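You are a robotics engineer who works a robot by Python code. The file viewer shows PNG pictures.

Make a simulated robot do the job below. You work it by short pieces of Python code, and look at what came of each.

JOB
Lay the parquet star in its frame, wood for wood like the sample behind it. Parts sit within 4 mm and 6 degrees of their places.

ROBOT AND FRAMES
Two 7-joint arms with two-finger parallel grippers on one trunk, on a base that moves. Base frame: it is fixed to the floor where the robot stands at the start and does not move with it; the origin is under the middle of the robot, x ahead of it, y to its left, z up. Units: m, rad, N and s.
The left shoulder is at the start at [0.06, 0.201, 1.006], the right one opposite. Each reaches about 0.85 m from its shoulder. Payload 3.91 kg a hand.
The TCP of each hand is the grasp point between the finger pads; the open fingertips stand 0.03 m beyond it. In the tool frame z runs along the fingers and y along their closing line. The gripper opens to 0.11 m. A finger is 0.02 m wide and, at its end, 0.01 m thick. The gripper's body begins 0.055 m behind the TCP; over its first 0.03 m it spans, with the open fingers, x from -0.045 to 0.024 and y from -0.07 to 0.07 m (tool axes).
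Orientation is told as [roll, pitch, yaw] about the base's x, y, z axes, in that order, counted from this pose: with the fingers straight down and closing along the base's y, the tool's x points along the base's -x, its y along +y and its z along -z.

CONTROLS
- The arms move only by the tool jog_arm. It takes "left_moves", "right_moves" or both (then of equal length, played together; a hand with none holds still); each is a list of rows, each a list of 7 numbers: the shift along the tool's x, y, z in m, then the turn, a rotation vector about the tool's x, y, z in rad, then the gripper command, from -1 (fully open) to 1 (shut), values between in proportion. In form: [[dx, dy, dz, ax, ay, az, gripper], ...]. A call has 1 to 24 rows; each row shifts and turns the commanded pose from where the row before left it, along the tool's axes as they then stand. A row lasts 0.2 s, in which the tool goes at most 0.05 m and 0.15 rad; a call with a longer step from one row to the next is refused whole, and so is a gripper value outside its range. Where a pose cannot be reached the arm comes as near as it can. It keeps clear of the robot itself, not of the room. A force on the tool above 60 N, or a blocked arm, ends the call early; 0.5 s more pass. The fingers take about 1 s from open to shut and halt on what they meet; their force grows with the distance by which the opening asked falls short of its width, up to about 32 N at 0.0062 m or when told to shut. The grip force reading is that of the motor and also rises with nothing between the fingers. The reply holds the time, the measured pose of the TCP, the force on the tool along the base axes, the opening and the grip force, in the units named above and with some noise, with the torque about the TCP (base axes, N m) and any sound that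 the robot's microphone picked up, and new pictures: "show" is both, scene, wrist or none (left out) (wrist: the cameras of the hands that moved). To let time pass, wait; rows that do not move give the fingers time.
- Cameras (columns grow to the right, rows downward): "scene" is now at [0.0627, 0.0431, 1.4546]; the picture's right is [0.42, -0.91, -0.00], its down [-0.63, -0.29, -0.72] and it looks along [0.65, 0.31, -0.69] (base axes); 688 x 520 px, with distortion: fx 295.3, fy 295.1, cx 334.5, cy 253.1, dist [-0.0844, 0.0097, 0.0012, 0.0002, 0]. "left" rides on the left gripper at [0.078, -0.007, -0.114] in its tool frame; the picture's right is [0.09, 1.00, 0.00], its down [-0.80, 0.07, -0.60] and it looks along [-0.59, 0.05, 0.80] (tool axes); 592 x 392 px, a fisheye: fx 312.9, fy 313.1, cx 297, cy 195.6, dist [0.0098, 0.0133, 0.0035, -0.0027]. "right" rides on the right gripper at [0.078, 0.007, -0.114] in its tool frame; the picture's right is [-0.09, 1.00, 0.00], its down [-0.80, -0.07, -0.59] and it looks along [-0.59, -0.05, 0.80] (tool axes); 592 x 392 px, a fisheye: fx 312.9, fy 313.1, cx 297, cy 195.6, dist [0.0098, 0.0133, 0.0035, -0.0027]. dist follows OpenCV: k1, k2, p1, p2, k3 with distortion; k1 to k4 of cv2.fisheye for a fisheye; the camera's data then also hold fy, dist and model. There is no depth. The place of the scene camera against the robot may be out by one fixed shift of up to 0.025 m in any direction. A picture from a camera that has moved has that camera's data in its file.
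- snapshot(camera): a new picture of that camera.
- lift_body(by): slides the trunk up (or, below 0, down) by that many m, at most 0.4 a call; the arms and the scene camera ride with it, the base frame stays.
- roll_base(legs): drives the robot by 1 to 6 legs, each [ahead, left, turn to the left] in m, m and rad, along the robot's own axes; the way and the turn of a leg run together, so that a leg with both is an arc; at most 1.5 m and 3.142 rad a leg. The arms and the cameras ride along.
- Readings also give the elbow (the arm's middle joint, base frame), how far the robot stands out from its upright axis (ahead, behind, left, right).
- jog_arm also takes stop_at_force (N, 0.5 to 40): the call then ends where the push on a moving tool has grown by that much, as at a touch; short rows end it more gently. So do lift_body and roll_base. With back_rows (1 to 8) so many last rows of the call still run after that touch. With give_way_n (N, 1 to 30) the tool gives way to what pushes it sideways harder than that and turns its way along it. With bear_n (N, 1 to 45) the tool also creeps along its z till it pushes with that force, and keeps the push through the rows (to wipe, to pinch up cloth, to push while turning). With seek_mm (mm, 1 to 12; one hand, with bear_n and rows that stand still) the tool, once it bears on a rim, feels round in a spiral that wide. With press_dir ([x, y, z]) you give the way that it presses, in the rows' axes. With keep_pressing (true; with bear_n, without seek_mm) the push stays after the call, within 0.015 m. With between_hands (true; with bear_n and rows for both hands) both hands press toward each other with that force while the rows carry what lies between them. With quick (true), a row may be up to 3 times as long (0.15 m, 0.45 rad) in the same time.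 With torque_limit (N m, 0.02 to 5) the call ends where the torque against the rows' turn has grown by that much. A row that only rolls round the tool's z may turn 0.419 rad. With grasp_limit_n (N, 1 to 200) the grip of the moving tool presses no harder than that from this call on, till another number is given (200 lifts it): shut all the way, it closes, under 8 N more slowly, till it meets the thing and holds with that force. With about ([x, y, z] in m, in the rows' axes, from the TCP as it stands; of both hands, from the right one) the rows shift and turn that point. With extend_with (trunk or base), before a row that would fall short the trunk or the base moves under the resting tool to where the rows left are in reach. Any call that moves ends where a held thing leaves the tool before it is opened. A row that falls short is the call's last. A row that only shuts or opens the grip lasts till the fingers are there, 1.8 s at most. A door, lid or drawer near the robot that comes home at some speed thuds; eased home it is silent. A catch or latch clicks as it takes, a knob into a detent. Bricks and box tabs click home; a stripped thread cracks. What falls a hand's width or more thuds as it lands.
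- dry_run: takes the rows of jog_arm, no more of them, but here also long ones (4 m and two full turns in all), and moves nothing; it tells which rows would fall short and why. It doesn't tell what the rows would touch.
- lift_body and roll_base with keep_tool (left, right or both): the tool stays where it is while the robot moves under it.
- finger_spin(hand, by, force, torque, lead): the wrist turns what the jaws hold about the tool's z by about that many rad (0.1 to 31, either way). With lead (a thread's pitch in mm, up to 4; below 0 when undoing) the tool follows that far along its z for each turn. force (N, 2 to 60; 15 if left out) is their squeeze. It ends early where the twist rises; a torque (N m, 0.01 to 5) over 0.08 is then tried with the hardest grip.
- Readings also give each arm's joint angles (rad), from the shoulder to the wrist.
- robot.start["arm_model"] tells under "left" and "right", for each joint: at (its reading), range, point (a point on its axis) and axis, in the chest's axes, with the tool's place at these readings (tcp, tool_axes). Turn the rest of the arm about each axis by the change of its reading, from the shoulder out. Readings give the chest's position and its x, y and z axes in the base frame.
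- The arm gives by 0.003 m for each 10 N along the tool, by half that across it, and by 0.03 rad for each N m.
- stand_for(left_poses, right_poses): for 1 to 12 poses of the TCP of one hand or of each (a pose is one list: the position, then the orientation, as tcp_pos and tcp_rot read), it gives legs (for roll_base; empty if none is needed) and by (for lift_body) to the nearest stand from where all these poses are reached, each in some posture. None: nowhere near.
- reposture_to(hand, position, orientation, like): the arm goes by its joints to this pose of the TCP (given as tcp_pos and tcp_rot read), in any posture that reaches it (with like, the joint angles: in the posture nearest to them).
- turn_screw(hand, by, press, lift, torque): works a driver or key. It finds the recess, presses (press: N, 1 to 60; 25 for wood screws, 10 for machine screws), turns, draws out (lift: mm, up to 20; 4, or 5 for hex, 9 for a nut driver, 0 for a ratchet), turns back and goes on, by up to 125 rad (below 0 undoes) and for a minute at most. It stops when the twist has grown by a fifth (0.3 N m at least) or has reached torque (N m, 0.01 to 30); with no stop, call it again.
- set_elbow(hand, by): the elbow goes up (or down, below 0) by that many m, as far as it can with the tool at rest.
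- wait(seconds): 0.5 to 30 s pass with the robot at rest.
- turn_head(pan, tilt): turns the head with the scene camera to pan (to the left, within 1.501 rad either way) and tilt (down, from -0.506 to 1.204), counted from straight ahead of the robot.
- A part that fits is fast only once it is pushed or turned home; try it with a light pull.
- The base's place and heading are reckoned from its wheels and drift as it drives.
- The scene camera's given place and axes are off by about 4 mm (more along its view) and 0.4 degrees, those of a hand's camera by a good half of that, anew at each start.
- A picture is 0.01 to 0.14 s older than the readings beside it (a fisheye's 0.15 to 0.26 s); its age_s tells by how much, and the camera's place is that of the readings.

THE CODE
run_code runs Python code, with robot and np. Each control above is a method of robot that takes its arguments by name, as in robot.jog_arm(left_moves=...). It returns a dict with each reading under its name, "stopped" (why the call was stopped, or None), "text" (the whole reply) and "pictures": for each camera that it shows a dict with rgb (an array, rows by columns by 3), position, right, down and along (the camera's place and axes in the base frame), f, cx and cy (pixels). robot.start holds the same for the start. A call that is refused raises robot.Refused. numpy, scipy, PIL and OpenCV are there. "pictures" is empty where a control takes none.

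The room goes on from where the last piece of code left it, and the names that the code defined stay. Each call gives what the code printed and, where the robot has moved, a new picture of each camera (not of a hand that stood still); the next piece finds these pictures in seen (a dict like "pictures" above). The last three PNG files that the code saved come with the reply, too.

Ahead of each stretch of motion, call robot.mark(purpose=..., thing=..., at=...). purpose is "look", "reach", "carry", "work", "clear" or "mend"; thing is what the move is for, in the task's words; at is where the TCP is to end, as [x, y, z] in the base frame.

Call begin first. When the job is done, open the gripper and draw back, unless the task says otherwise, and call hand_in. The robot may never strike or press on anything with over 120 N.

Request:
begin()

```text
The code runs in /workdir/runs/start0.
time_s: 0.0
left_tcp_pos: [0.3378, 0.3625, 1.1229]
left_tcp_rot: [0.0, 0.002, 0.001]
left_ft_force: [-0.5, -0.8, -0.7]
left_wrist_torque: [-0.01, 0.0, 0.0]
left_opening: 0.1103
left_gripper_force: 0.0
left_joint angles: [0.141, -0.091, -0.005, 1.59, -0.347, 1.588, -0.162]
left_elbow: [0.0317, 0.3153, 1.3251]
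right_tcp_pos: [0.3346, -0.2715, 1.1374]
right_tcp_rot: [-0.002, 0.0, -0.001]
right_ft_force: [0.4, 0.1, 1.0]
right_wrist_torque: [0.02, -0.04, 0.01]
right_opening: 0.11
right_gripper_force: 0.2
right_joint angles: [-0.229, -0.101, -0.042, 1.66, -0.349, 1.646, 0.171]
right_elbow: [0.0246, -0.3237, 1.3173]
trunk travel left (down, up): [-0.45, 0.14]
robot x, y, heading: [-0.0034, 0.0016, -0.001]
stands out: [0.383, 0.287, 0.433, 0.391]
chest position: [0.0, 0.0008, 1.0057]
chest axes: [[1.0, 0.0, -0.0008], [0.0, 1.0, -0.0001], [0.0008, 0.0001, 1.0]]
head pan, tilt: [0.438, 0.768]
at 0 s; pictures: scene, right, left
```

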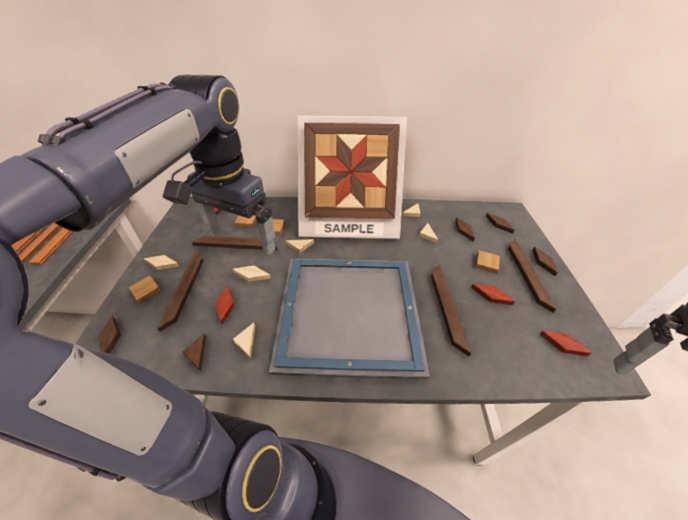

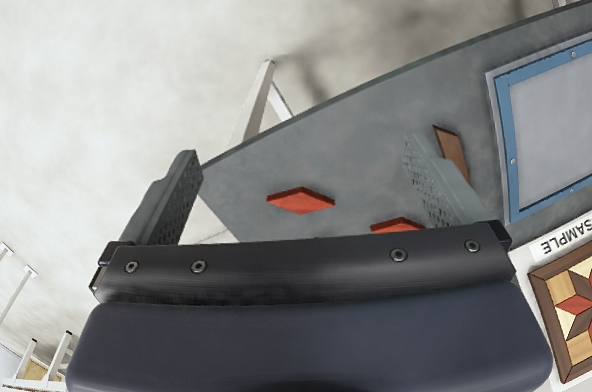

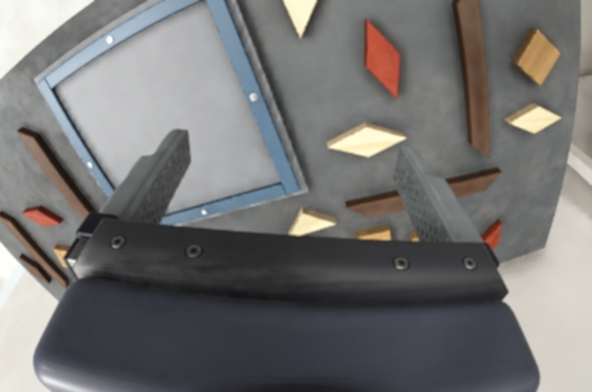

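```python
import cv2, json
from PIL import Image
s=robot.start
print(s.keys())
for k,v in s['pictures'].items():
    print(k,{a:(b if a!='rgb' else b.shape) for a,b in v.items()})
print(json.dumps(s['arm_model'],default=str)[:3000])
im=s['pictures']['scene']['rgb']
Image.fromarray(im).save('s0.png')
Image.fromarray(im[100:250,280:420]).resize((980,1050),Image.LANCZOS).save('sample.png')
Image.fromarray(im[180:410,70:370]).resize((1350,1035),Image.LANCZOS).save('l.png')
Image.fromarray(im[180:410,360:660]).resize((1350,1035),Image.LANCZOS).save('r.png')
```

```text
dict_keys(['stopped', 'text', 'time_s', 'left_tcp_pos', 'left_tcp_rot', 'left_ft_force', 'left_wrist_torque', 'left_opening', 'left_gripper_force', 'left_joint angles', 'left_elbow', 'right_tcp_pos', 'right_tcp_rot', 'right_ft_force', 'right_wrist_torque', 'right_opening', 'right_gripper_force', 'right_joint angles', 'right_elbow', 'trunk travel left (down, up)', 'robot x, y, heading', 'stands out', 'chest position', 'chest axes', 'head pan, tilt', 'pictures', 'arm_model'])
scene {'position': array([0.0627, 0.0431, 1.4546]), 'right': array([ 4.249e-01, -9.052e-01, -2.000e-04]), 'down': array([-0.6289, -0.295 , -0.7193]), 'along': array([ 0.6511,  0.3058, -0.6947]), 'f': 295.3, 'cx': 334.5, 'cy': 253.1, 'fy': 295.1, 'dist': array([-0.0844,  0.0097,  0.0012,  0.0002,  0.    ]), 'model': 'radial', 'age_s': 0.026, 'rgb': (520, 688, 3)}
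right {'position': array([ 0.256 , -0.2634,  1.2516]), 'right': array([ 0.087 ,  0.9962, -0.001 ]), 'down': array([ 0.8024, -0.0695,  0.5927]), 'along': array([ 0.5904, -0.0524, -0.8054]), 'f': 312.9, 'cx': 297.0, 'cy': 195.6, 'fy': 313.1, 'dist': array([ 0.0098,  0.0133,  0.0035, -0.0027]), 'model': 'fisheye', 'age_s': 0.224, 'rgb': (392, 592, 3)}
left {'position': array([0.2611, 0.3562, 1.2376]), 'right': array([-0.0895,  0.996 , -0.    ]), 'down': array([0.8013, 0.0721, 0.5938]), 'along': array([ 0.5914,  0.0531, -0.8046]), 'f': 312.9, 'cx': 297.0, 'cy': 195.6, 'fy': 313.1, 'dist': array([ 0.0098,  0.0133,  0.0035, -0.0027]), 'model': 'fisheye', 'age_s': 0.228, 'rgb': (392, 592, 3)}
{"left": {"at": [0.14102, -0.09093, -0.00541, 1.58947, -0.34662, 1.58895, -0.16232], "range": [[-2.25147, 2.25147], [-1.46608, 2.05949], [-2.56563, 2.56563], [0.03491, 2.6529], [-2.86234, 2.86234], [-2.00713, 2.00713], [-3.00197, 3.00197]], "point": [[0.0593, 0.1461, -0.1509], [0.0592, 0.2013, 0.0003], [0.05, 0.2347, 0.0956], [0.0285, 0.3126, 0.318], [0.127, 0.3287, 0.3199], [0.3363, 0.363, 0.3239], [0.3364, 0.363, 0.2539]], "axis": [[-0.0008, 0.3428, 0.9394], [-0.1402, 0.9301, -0.3395], [0.0907, -0.3294, -0.9398], [-0.1456, 0.9292, -0.3397], [-0.9867, -0.1615, -0.0189], [-0.1615, 0.9869, 0.0], [-0.0008, -0.0001, 1.0]], "slides": [false, false, false, false, false, false, false], "tcp": [0.3365, 0.363, 0.1188], "tool_axes": [[-1.0, 0.0001, -0.0008], [0.0001, 1.0, 0.0001], [0.0008, 0.0001, -1.0]]}, "right": {"at": [-0.22777, -0.10105, -0.04224, 1.65911, -0.34907, 1.64602, 0.17034], "range": [[-2.25147, 2.25147], [-1.46608, 2.05949], [-2.56563, 2.56563], [0.03491, 2.6529], [-2.86234, 2.86234], [-2.00713, 2.00713], [-3.00197, 3.00197]], "point": [[0.0593, -0.1463, -0.1509], [0.0592, -0.2015,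 0.0002], [0.0491, -0.2383, 0.0942], [0.0257, -0.3241, 0.3135], [0.1238, -0.3072, 0.321], [0.3322, -0.2714, 0.3372], [0.3323, -0.2714, 0.2672]], "axis": [[0.0008, 0.343, -0.9393], [-0.2261, 0.9151, 0.334], [-0.0991, -0.3627, 0.9266], [-0.185, 0.9217, 0.341], [0.9827, 0.1691, 0.076], [-0.1696, 0.9855, -0.0001], [0.0008, 0.0001, -1.0]], "slides": [false, false, false, false, false, false, false], "tcp": [0.3324, -0.2714, 0.1322], "tool_axes": [[-1.0, 0.0, -0.0008], [0.0, 1.0, 0.0001], [0.0008, 0.0001, -1.0]]}}
at 0 s; pictures: sample.png, l.png, r.png
```

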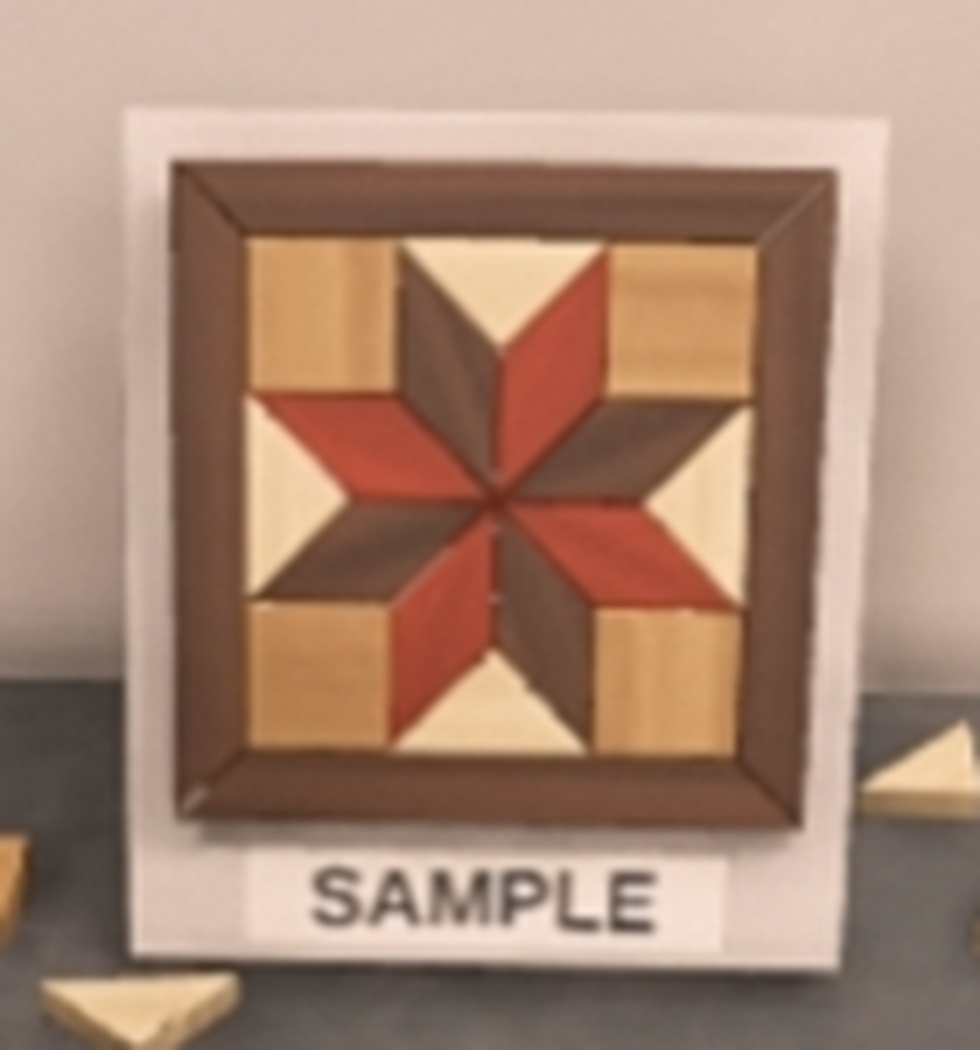

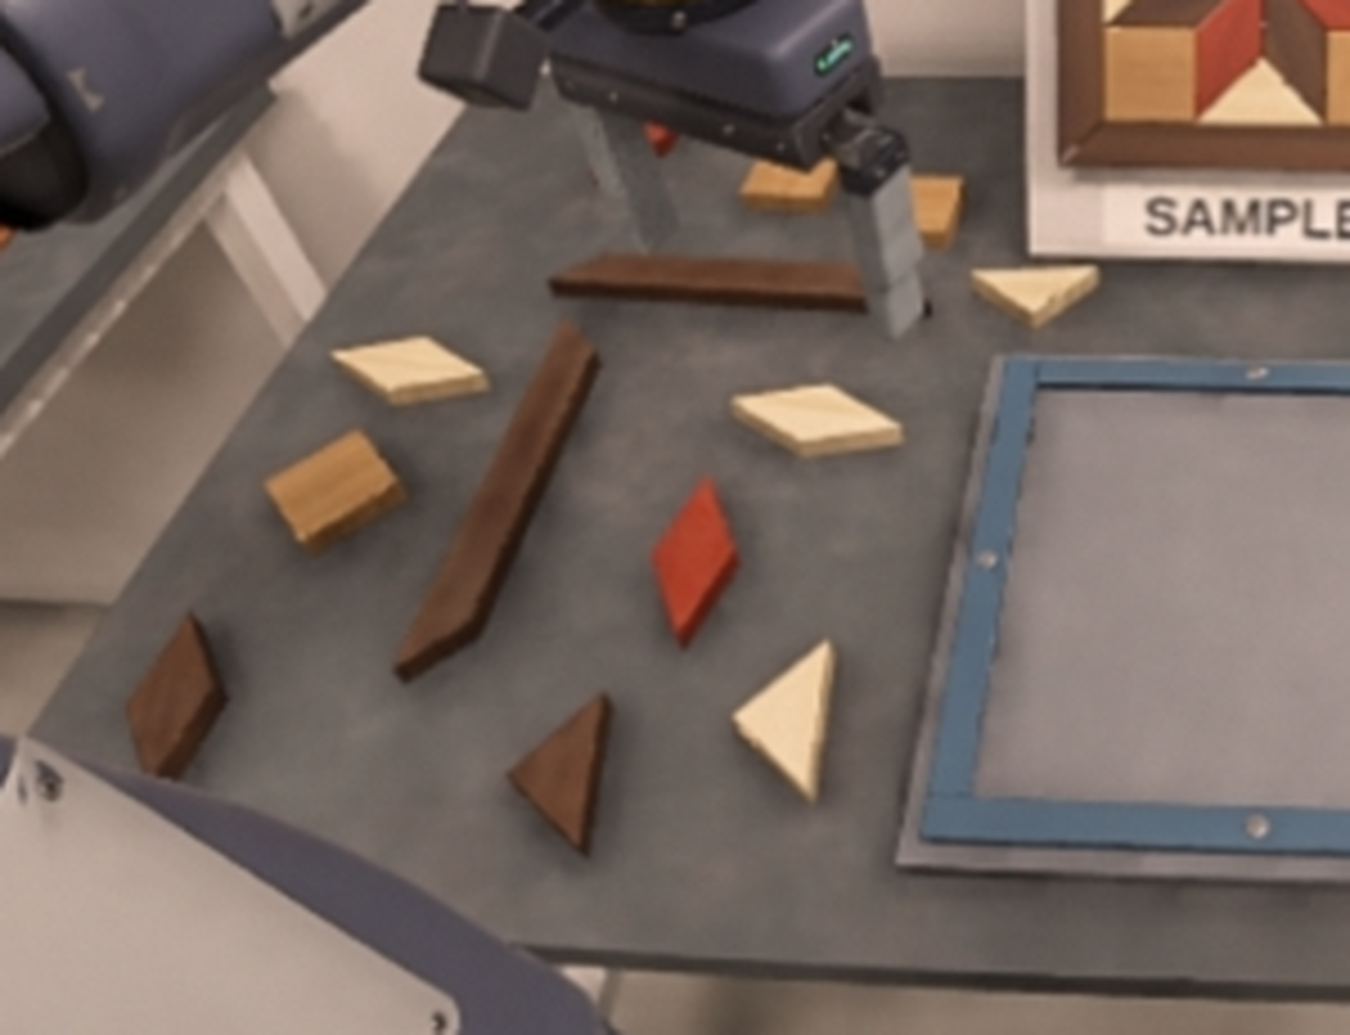

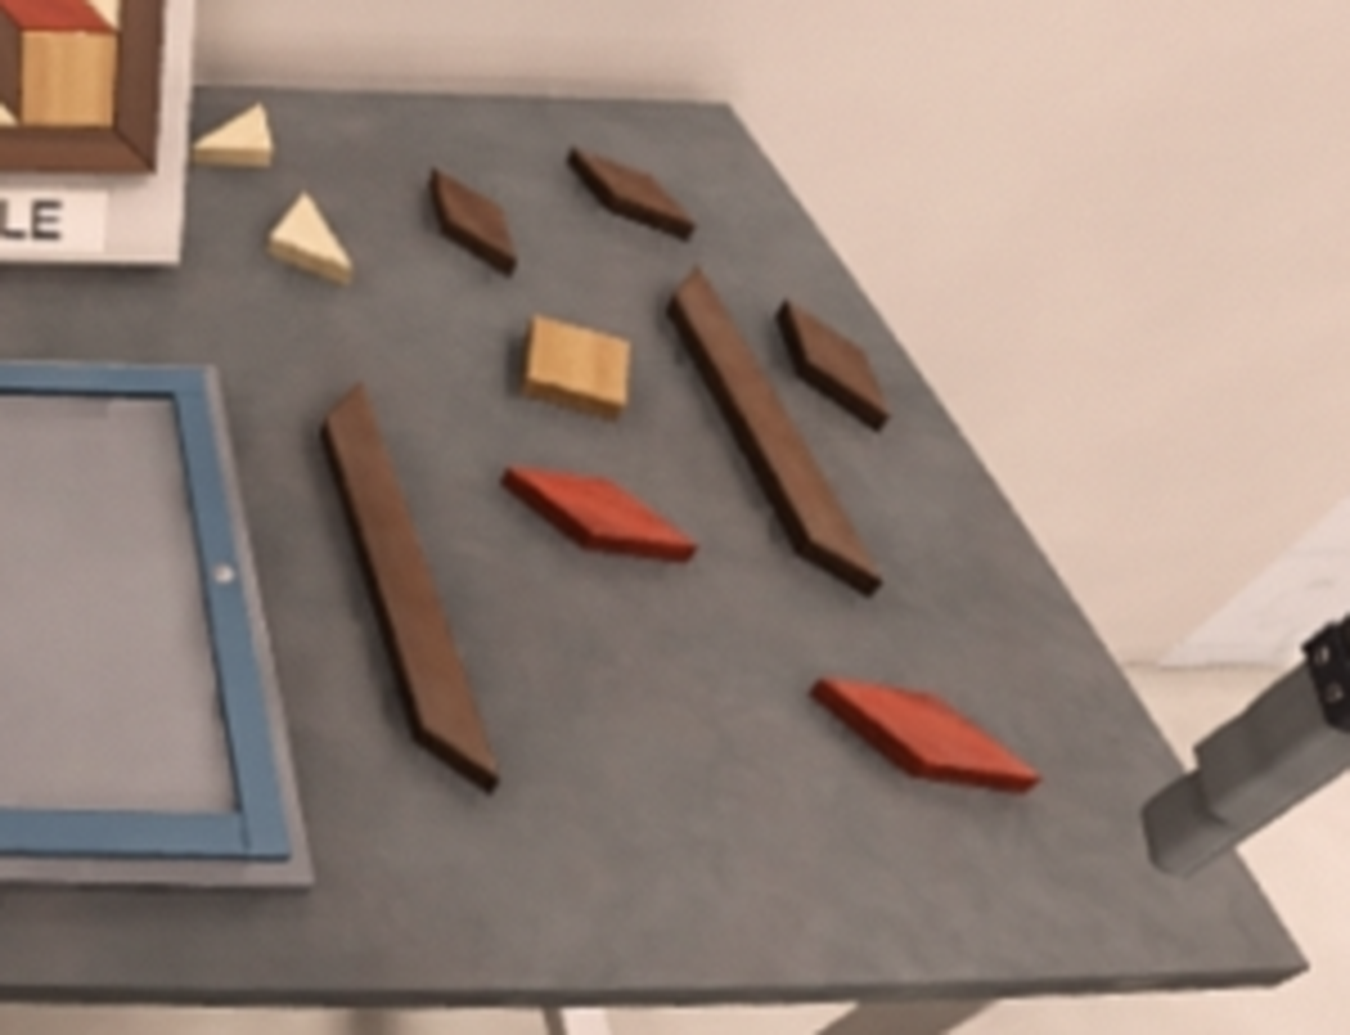

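```python
from scipy.spatial.transform import Rotation as Rot
from scipy.optimize import least_squares
def camR(c):
    R=np.stack([c['right'],c['down'],c['along']]).astype(float)
    u,_,vt=np.linalg.svd(R); return u@vt
def proj(c,P):
    P=np.atleast_2d(P); q=(P-c['position'])@camR(c).T
    d=c['dist']
    if c['model']=='fisheye':
        r=np.hypot(q[:,0],q[:,1]); th=np.arctan2(r,q[:,2])
        td=th*(1+d[0]*th**2+d[1]*th**4+d[2]*th**6+d[3]*th**8)
        k=td/np.maximum(r,1e-12); x=q[:,0]*k;y=q[:,1]*k
    else:
        a=q[:,0]/q[:,2];b=q[:,1]/q[:,2];r2=a*a+b*b
        k=1+d[0]*r2+d[1]*r2**2+d[4]*r2**3
        x=a*k+2*d[2]*a*b+d[3]*(r2+2*a*a); y=b*k+d[2]*(r2+2*b*b)+2*d[3]*a*b
    return np.stack([c['f']*x+c['cx'],c['fy']*y+c['cy']],1)
def rays(c,uv):
    uv=np.atleast_2d(np.array(uv,float))
    x=(uv[:,0]-c['cx'])/c['f'];y=(uv[:,1]-c['cy'])/c['fy'];d=c['dist']
    if c['model']=='fisheye':
        td=np.hypot(x,y);th=td.copy()
        for i in range(15): th=td/(1+d[0]*th**2+d[1]*th**4+d[2]*th**6+d[3]*th**8)
        k=np.sin(th)/np.maximum(td,1e-12); q=np.stack([x*k,y*k,np.cos(th)],1)
    else:
        a=x.copy();b=y.copy()
        for i in range(30):
            r2=a*a+b*b;k=1+d[0]*r2+d[1]*r2**2+d[4]*r2**3
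            a,b=(x-2*d[2]*a*b-d[3]*(r2+2*a*a))/k,(y-d[2]*(r2+2*b*b)-2*d[3]*a*b)/k
        q=np.stack([a,b,np.ones_like(a)],1);q/=np.linalg.norm(q,axis=1)[:,None]
    return q@camR(c)
def onz(c,uv,z):
    r=rays(c,uv);t=(z-c['position'][2])/r[:,2];return c['position']+r*t[:,None]
def tri(obs):
    A=np.zeros((3,3));b=np.zeros(3)
    for c,uv in obs:
        r=rays(c,uv)[0];M=np.eye(3)-np.outer(r,r);A+=M;b+=M@c['position']
    p=np.linalg.solve(A,b);return p,[np.round(proj(c,p)[0]-uv,1) for c,uv in obs]
r=robot.snapshot(camera='scene'); print(r.keys()); print(r['text'])
def snap(cam,n=6):
    cs=[robot.snapshot(camera=cam)['pictures'][cam] for i in range(n)]
    c=dict(cs[-1]);c['rgb']=np.mean([a['rgb'].astype(float) for a in cs],0)
    for k in ['position','right','down','along']: c[k]=np.mean([a[k] for a in cs],0)
    c['all']=[(a['position'],a['along']) for a in cs]
    return c
C0={k:snap(k) for k in ['scene','left','right']}
for k in C0: print(k,np.round(np.array(C0[k]['all']).reshape(-1,6),4))
def u8(a): return np.clip(a,0,255).astype(np.uint8)
def crop(c,box,s,name):
    x0,y0,x1,y1=box
    Image.fromarray(u8(c['rgb'][y0:y1,x0:x1])).resize(((x1-x0)*s,(y1-y0)*s),Image.BICUBIC).save(name)
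crop(C0['left'],(0,0,592,270),3,'a.png')
crop(C0['right'],(392,0,592,392),4,'b.png')
crop(C0['scene'],(260,245,440,390),8,'c.png')
```

```text
dict_keys(['stopped', 'text', 'taken', 'pictures'])
taken
scene [[ 0.0627  0.0431  1.4546  0.6511  0.3058 -0.6947]
 [ 0.0627  0.0431  1.4546  0.6511  0.3058 -0.6947]
 [ 0.0627  0.0431  1.4546  0.6511  0.3058 -0.6947]
 [ 0.0627  0.0431  1.4546  0.6511  0.3058 -0.6947]
 [ 0.0627  0.0431  1.4546  0.6511  0.3058 -0.6947]
 [ 0.0627  0.0431  1.4546  0.6511  0.3058 -0.6947]]
left [[ 0.2611  0.3562  1.2376  0.5914  0.0531 -0.8046]
 [ 0.2611  0.3562  1.2376  0.5914  0.0531 -0.8046]
 [ 0.2611  0.3562  1.2376  0.5914  0.0531 -0.8046]
 [ 0.2611  0.3562  1.2376  0.5914  0.0531 -0.8046]
 [ 0.2611  0.3562  1.2376  0.5914  0.0531 -0.8046]
 [ 0.2611  0.3562  1.2376  0.5914  0.0531 -0.8046]]
right [[ 0.256  -0.2634  1.2516  0.5904 -0.0524 -0.8054]
 [ 0.256  -0.2634  1.2516  0.5904 -0.0524 -0.8054]
 [ 0.256  -0.2634  1.2516  0.5904 -0.0524 -0.8054]
 [ 0.256  -0.2634  1.2516  0.5904 -0.0524 -0.8054]
 [ 0.256  -0.2634  1.2516  0.5904 -0.0524 -0.8054]
 [ 0.256  -0.2634  1.2516  0.5904 -0.0524 -0.8054]]
at 0 s; pictures: a.png, b.png, c.png
```

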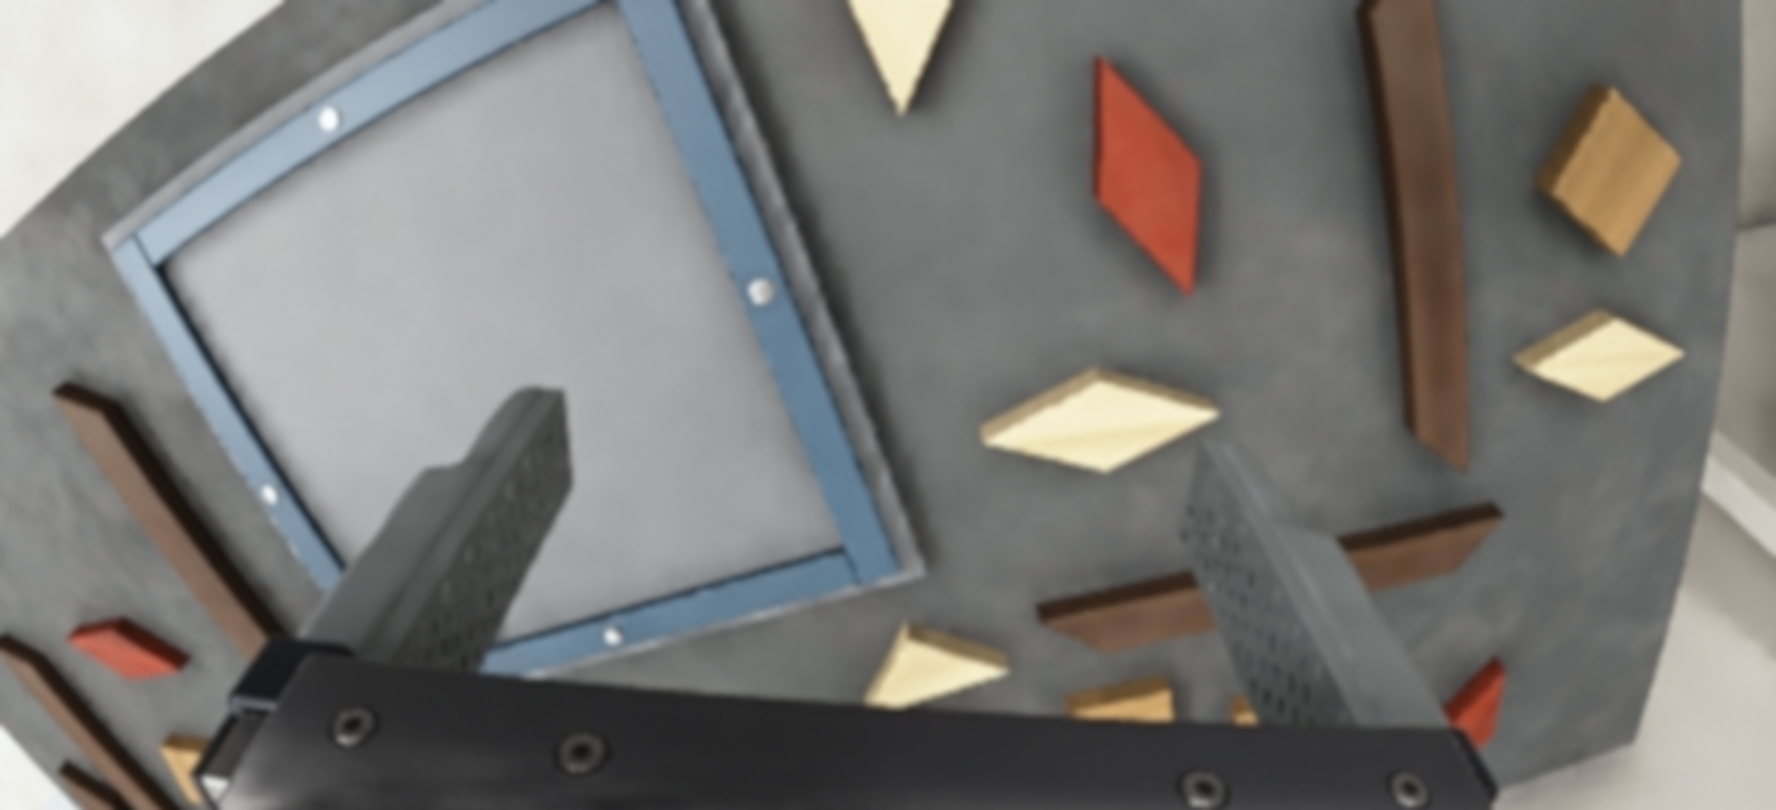

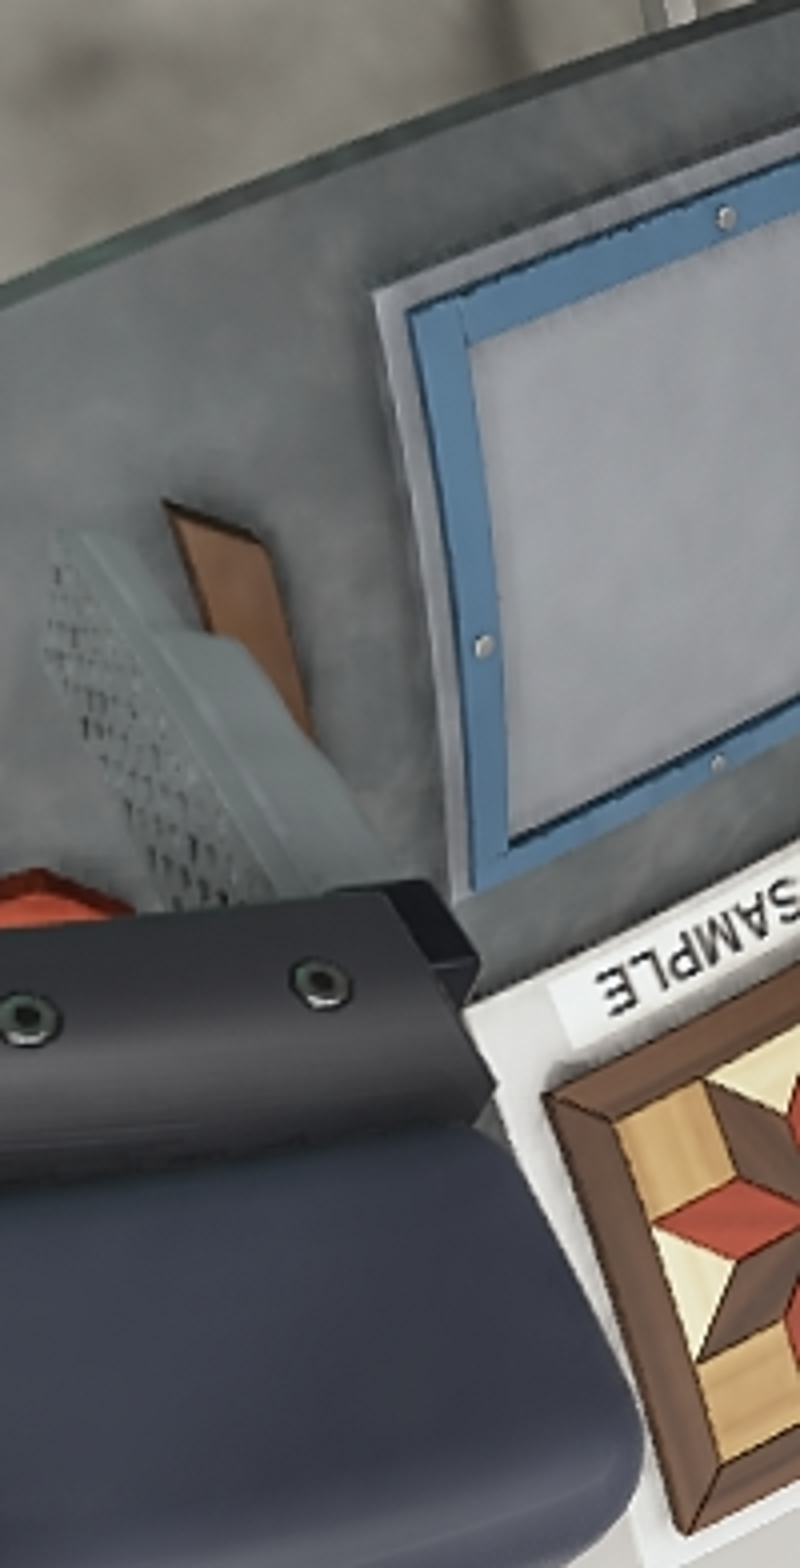

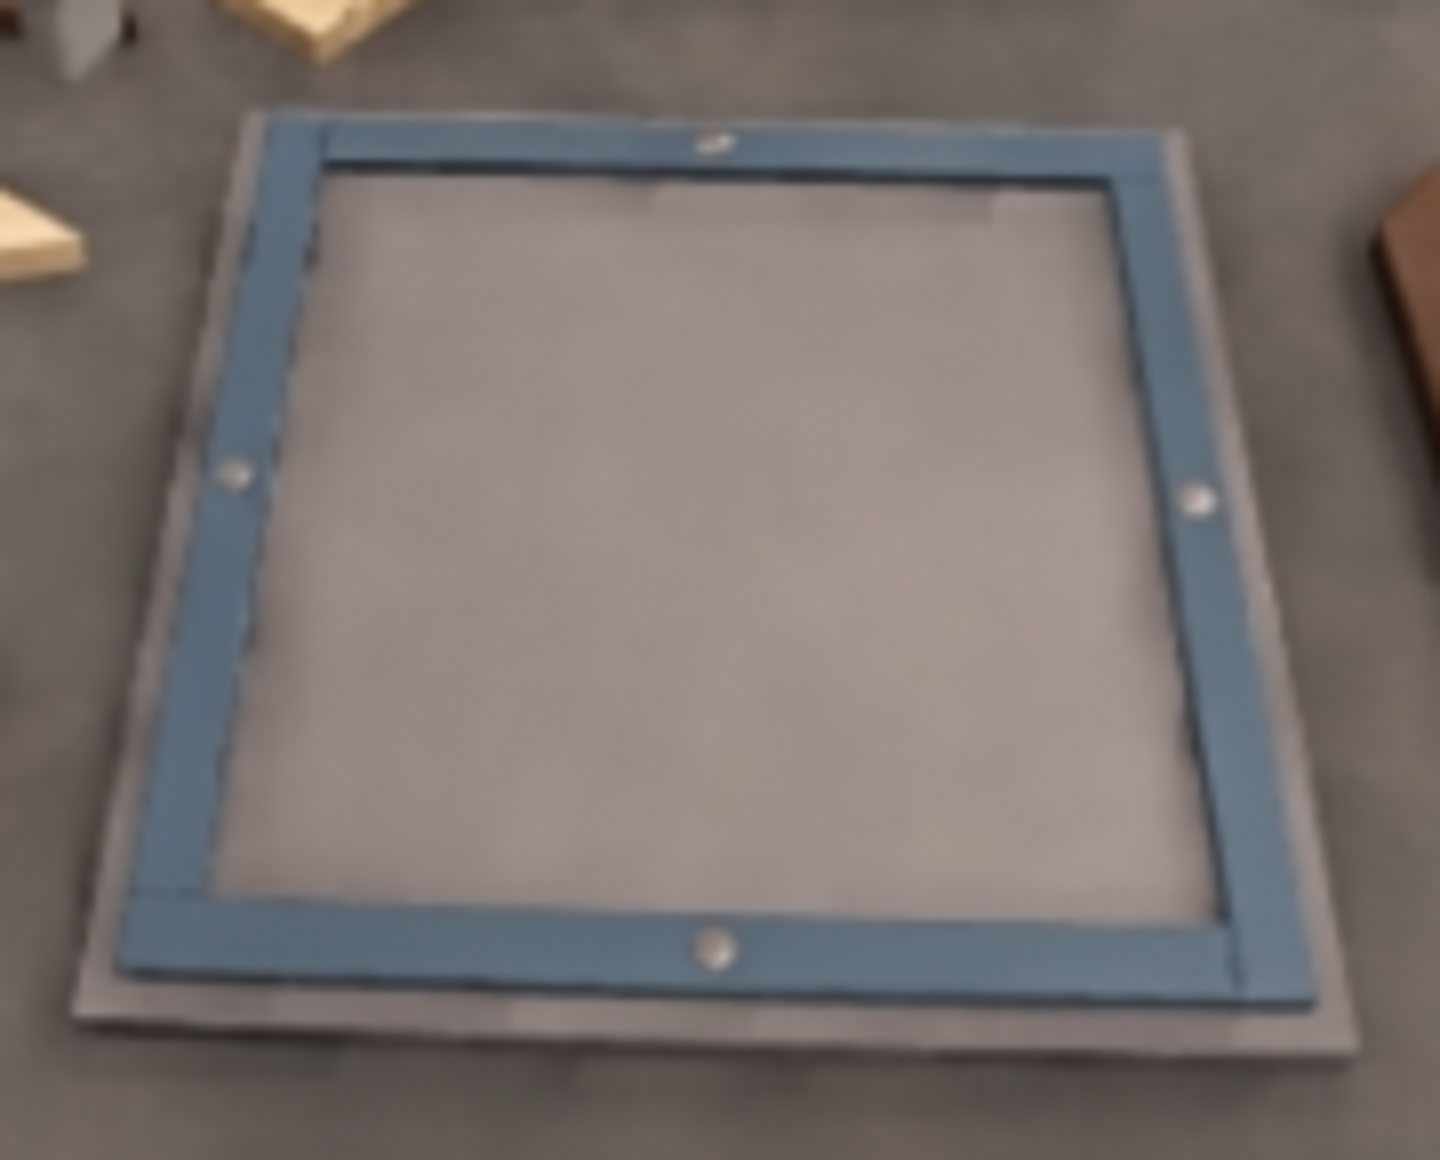

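```python
def cp(X,Y,s,x0=0,y0=0): return np.array([X/s+x0-0.5,Y/s+y0-0.5])
S={'near':(716,948),'left':(234,474),'far':(715,143),'right':(1197,499)}
L={'near':(329,119),'left':(761,291),'far':(612,636),'right':(268,494)}
Rr={'near':(727,217),'right':(485,646),'far':(718,763)}
for k in S:
    o=[(C0['scene'],cp(*S[k],8,260,245)),(C0['left'],cp(*L[k],3))]
    print(k,'S+L',tri(o))
    if k in Rr:
        print(k,'L+R',tri([o[1],(C0['right'],cp(*Rr[k],4,392,0))]))
        print(k,'S+R',tri([o[0],(C0['right'],cp(*Rr[k],4,392,0))]))
```

```text
near S+L (array([0.31341775, 0.13281105, 0.88669619]), [array([-1.8,  2. ]), array([-1.6,  4.1])])
near L+R (array([0.30835286, 0.13306729, 0.88223258]), [array([-0. , -0.6]), array([-0.1,  0.5])])
near S+R (array([0.31152293, 0.12872941, 0.89005112]), [array([-0.2,  2.9]), array([1.2, 3.7])])
left S+L (array([0.38282382, 0.31453786, 0.89524906]), [array([-1.6,  1.6]), array([-1.9,  4.1])])
far S+L (array([0.5687698 , 0.2413926 , 0.88787178]), [array([-0.9,  2.4]), array([-0.6,  4.4])])
far L+R (array([0.56325297, 0.24135681, 0.88082943]), [array([ 0.1, -1.4]), array([0.1, 1.1])])
far S+R (array([0.56711604, 0.24030912, 0.88665687]), [array([-0.8,  3.2]), array([0.8, 4.5])])
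right S+L (array([0.49635568, 0.05829932, 0.88693362]), [array([-1.2,  2.6]), array([-0.9,  4.3])])
right L+R (array([0.4895408 , 0.05968356, 0.8828755 ]), [array([ 0. , -0.8]), array([0.1, 0.8])])
right S+R (array([0.49126619, 0.05630433, 0.89193238]), [array([-0.6,  3.3]), array([1. , 4.8])])
at 0 s; pictures: none, as the robot has not moved
```

```python
def adj(c,dp=np.zeros(3),dr=np.zeros(3)):
    c=dict(c);R=Rot.from_rotvec(dr).as_matrix()
    c['position']=c['position']+dp
    for k in ['right','down','along']: c[k]=R@c[k]
    return c
names=list(S)
def res(x):
    cs=adj(C0['scene'],x[0:3],x[3:6]);cl=adj(C0['left'],x[6:9],x[9:12]);cr=adj(C0['right'],x[12:15],x[15:18])
    cx,cy,cz,th,h=x[18:23]
    e=np.array([np.cos(th),np.sin(th),0]);n=np.array([-e[1],e[0],0]);c=np.array([cx,cy,cz])
    P={'near':c-h*e,'far':c+h*e,'left':c+h*n,'right':c-h*n}
    o=[]
    for k in S:
        o+=list((proj(cs,P[k])[0]-cp(*S[k],8,260,245))/0.3);o+=list((proj(cl,P[k])[0]-cp(*L[k],3))/0.3)
        if k in Rr:o+=list((proj(cr,P[k])[0]-cp(*Rr[k],4,392,0))/0.3)
    o+=list(x[0:3]/0.015)+list(x[3:6]/0.005)+list(x[6:9]/0.002)+list(x[9:12]/0.003)+list(x[12:15]/0.002)+list(x[15:18]/0.003)
    return np.array(o)
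sol=least_squares(res,np.r_[np.zeros(18),0.435,0.187,0.882,0.4,0.138],x_scale=0.01)
print(np.round(sol.x,4),np.round(sol.fun,1))
SC_dp,SC_dr=sol.x[0:3],sol.x[3:6]
FC=sol.x[18:20].copy();FT=sol.x[21]
def F2B(p):
    p=np.array(p,float);R=np.array([[np.cos(FT),-np.sin(FT)],[np.sin(FT),np.cos(FT)]]);return FC+p@R.T
def B2F(p):
    p=np.array(p,float)[...,:2];R=np.array([[np.cos(FT),-np.sin(FT)],[np.sin(FT),np.cos(FT)]]);return (p-FC)@R
def topview(c,z,u0,u1,v0,v1,res=0.001,grid=0.05):
    # frame coords: u ahead (up in picture), v left
    us=np.arange(u1,u0,-res);vs=np.arange(v1,v0,-res)
    U,V=np.meshgrid(us,vs,indexing='ij')
    P=F2B(np.stack([U.ravel(),V.ravel()],1));P=np.c_[P,np.full(len(P),z)]
    uv=proj(c,P).astype(np.float32)
    im=cv2.remap(u8(c['rgb']),uv[:,0].reshape(U.shape),uv[:,1].reshape(U.shape),cv2.INTER_CUBIC)
    im=np.ascontiguousarray(im)
    if grid:
        for u in np.arange(np.ceil(u0/grid),u1/grid)*grid:
            y=int(round((u1-u)/res));cv2.line(im,(0,y),(12,y),(0,255,0),1);cv2.putText(im,'%.0f'%(u*1000),(14,y+4),0,0.4,(0,255,0),1)
        for v in np.arange(np.ceil(v0/grid),v1/grid)*grid:
            x=int(round((v1-v)/res));cv2.line(im,(x,0),(x,12),(0,255,0),1);cv2.putText(im,'%.0f'%(v*1000),(x-12,24),0,0.4,(0,255,0),1)
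    return im
CS=adj(C0['scene'],SC_dp,SC_dr)
Image.fromarray(topview(CS,0.882,-0.25,0.45,-0.65,0.65,0.0008)).save('a.png')
Image.fromarray(topview(adj(C0['left'],sol.x[6:9],sol.x[9:12]),0.882,-0.25,0.45,-0.65,0.65,0.0008)).save('b.png')
Image.fromarray(topview(adj(C0['right'],sol.x[12:15],sol.x[15:18]),0.882,-0.25,0.45,-0.65,0.65,0.0008)).save('c.png')
```

```text
[-4.100e-03  5.900e-03 -1.660e-02 -2.000e-04  8.000e-04 -2.400e-03
  2.000e-04 -0.000e+00 -5.000e-04  1.600e-03  1.500e-03  5.000e-04
 -1.000e-04 -1.000e-04  8.000e-04  3.000e-03 -3.000e-03  6.000e-04
  4.355e-01  1.888e-01  8.833e-01  4.028e-01  1.381e-01] [-0.4 -0.3 -0.5 -0.5 -0.6  0.1  0.3  0.3 -0.2  0.5 -0.1 -0.3  0.2 -0.
  0.9  0.9  0.3  0.3  0.8 -0.1 -0.1 -0.7 -0.3  0.4 -1.1 -0.   0.2 -0.5
  0.1 -0.  -0.2  0.5  0.5  0.2 -0.1 -0.1  0.4  1.  -1.   0.2]
at 0 s; pictures: a.png, b.png, c.png
```

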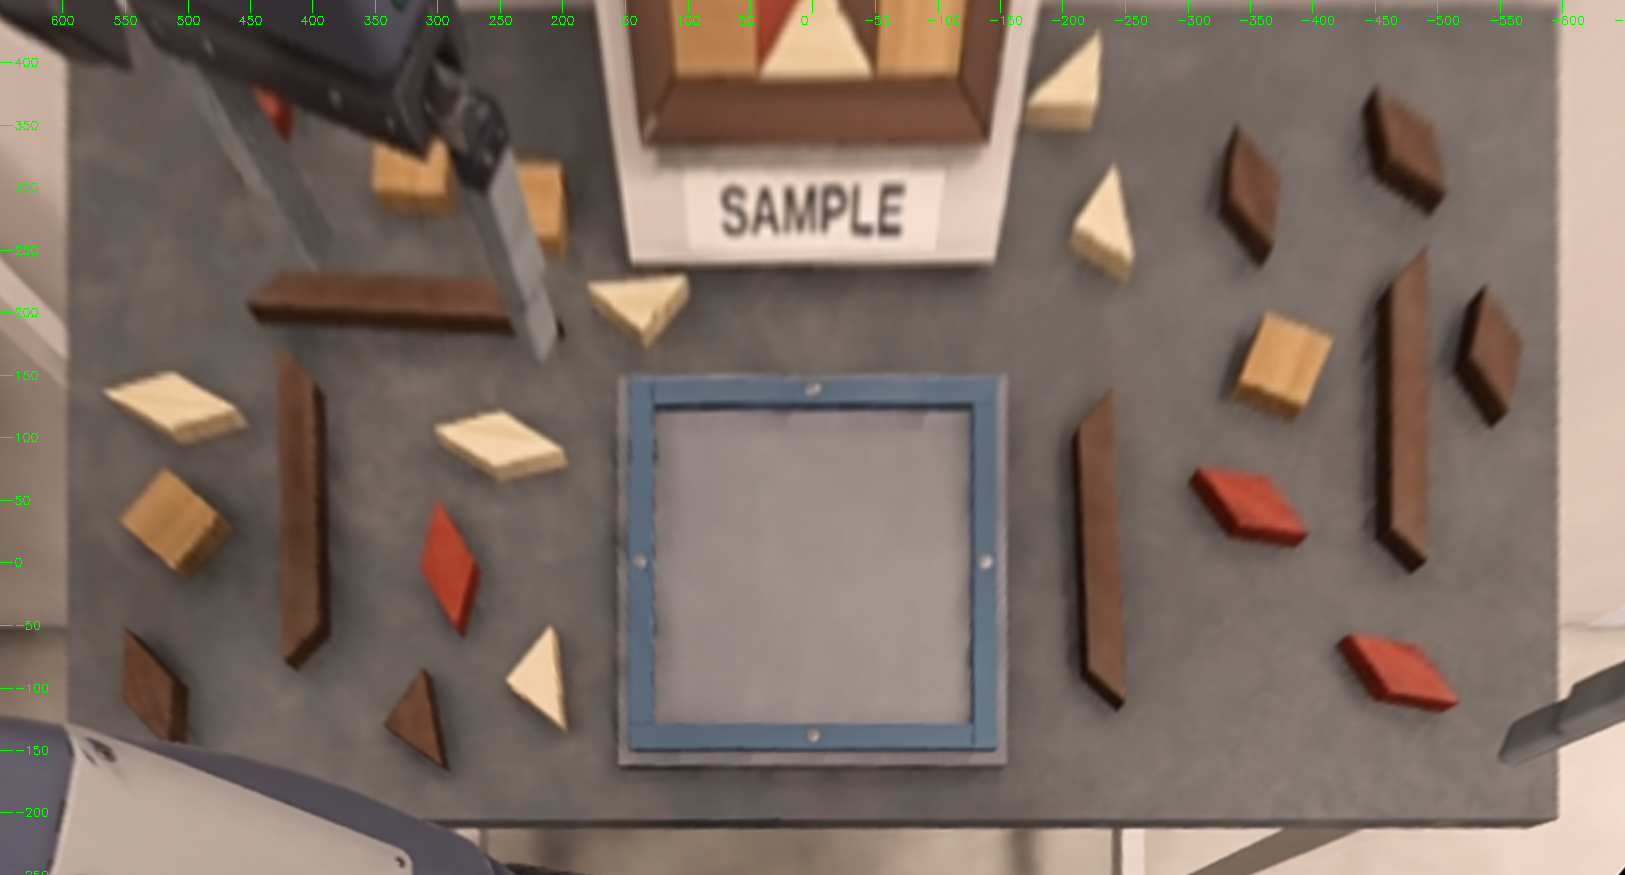

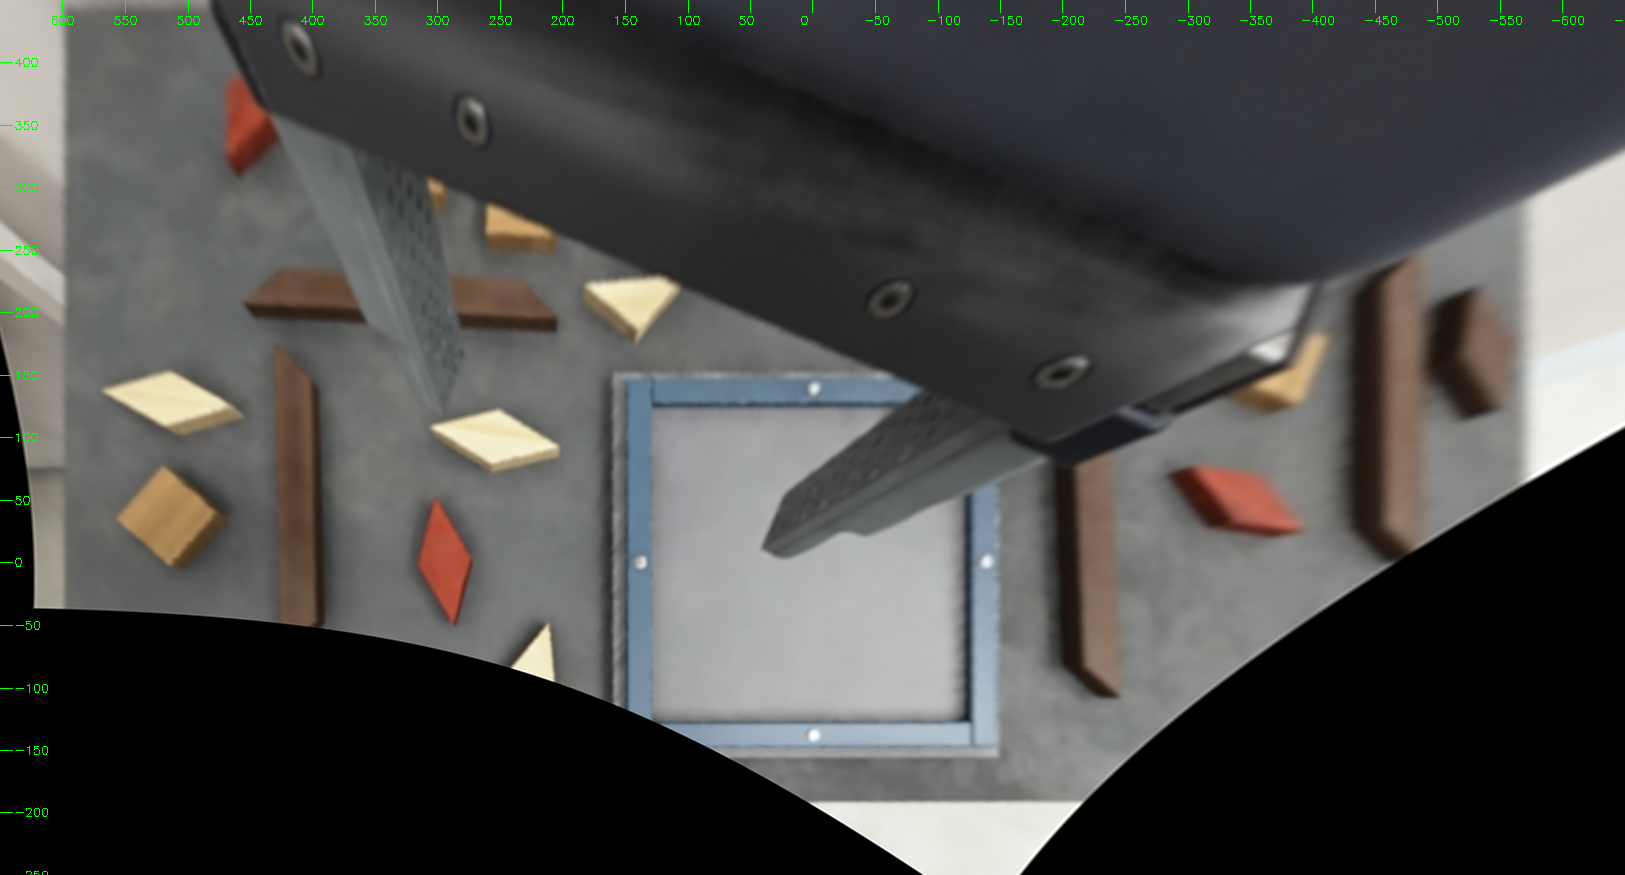

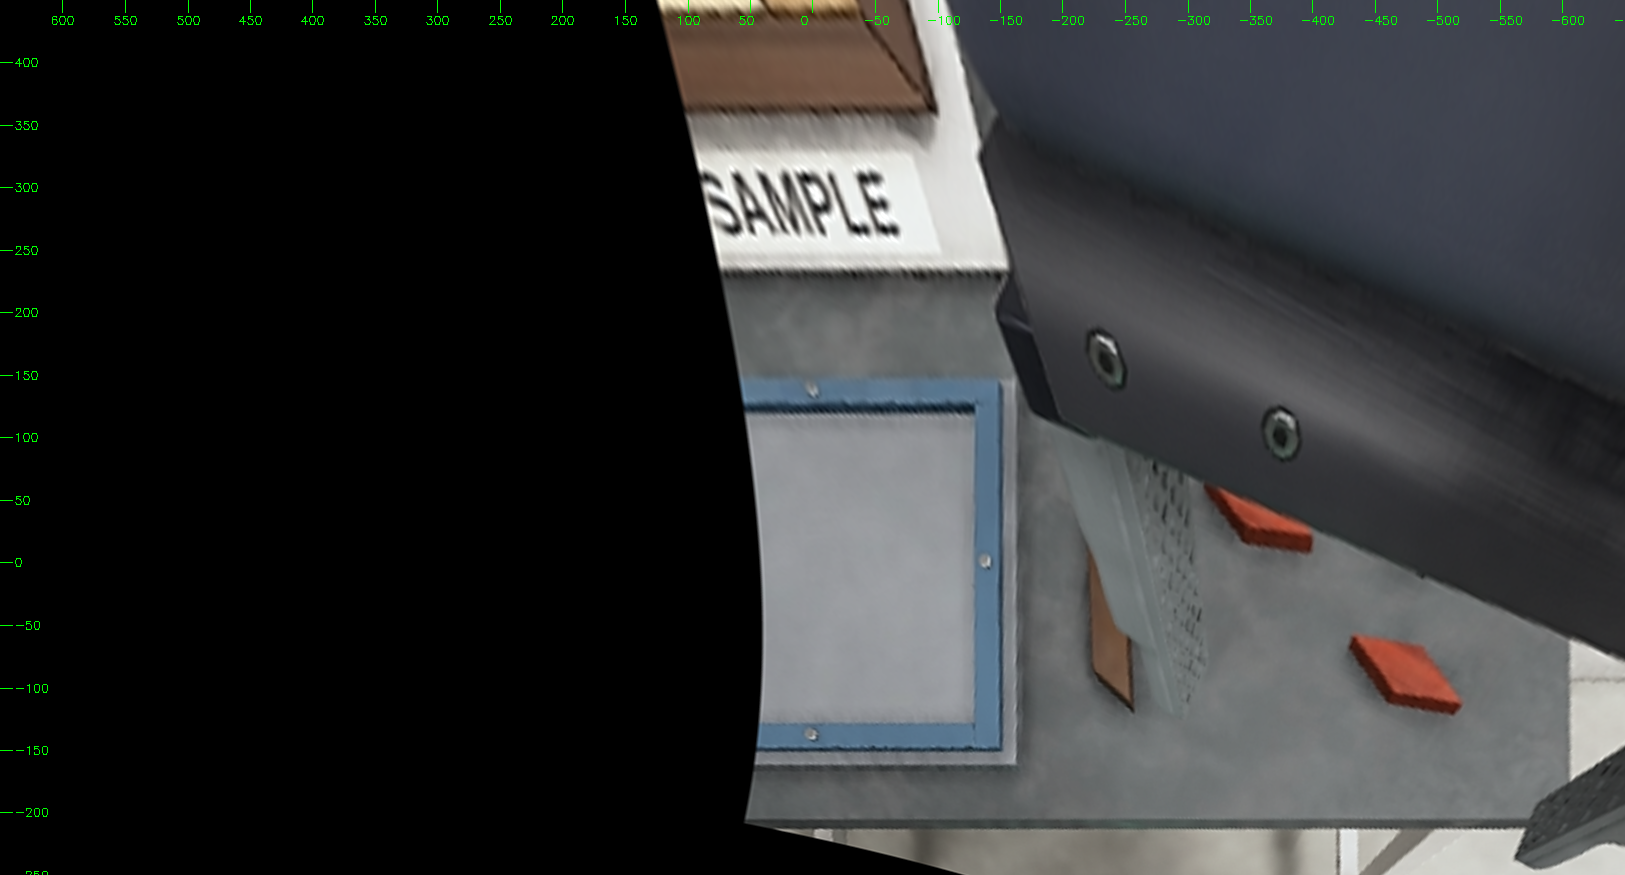

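```python
crop(C0['right'],(255,175,345,225),14,'a.png')
crop(C0['left'],(315,10,425,170),7,'b.png')
crop(C0['right'],(510,235,592,392),8,'c.png')
```

```text
at 0 s; pictures: a.png, b.png, c.png
```

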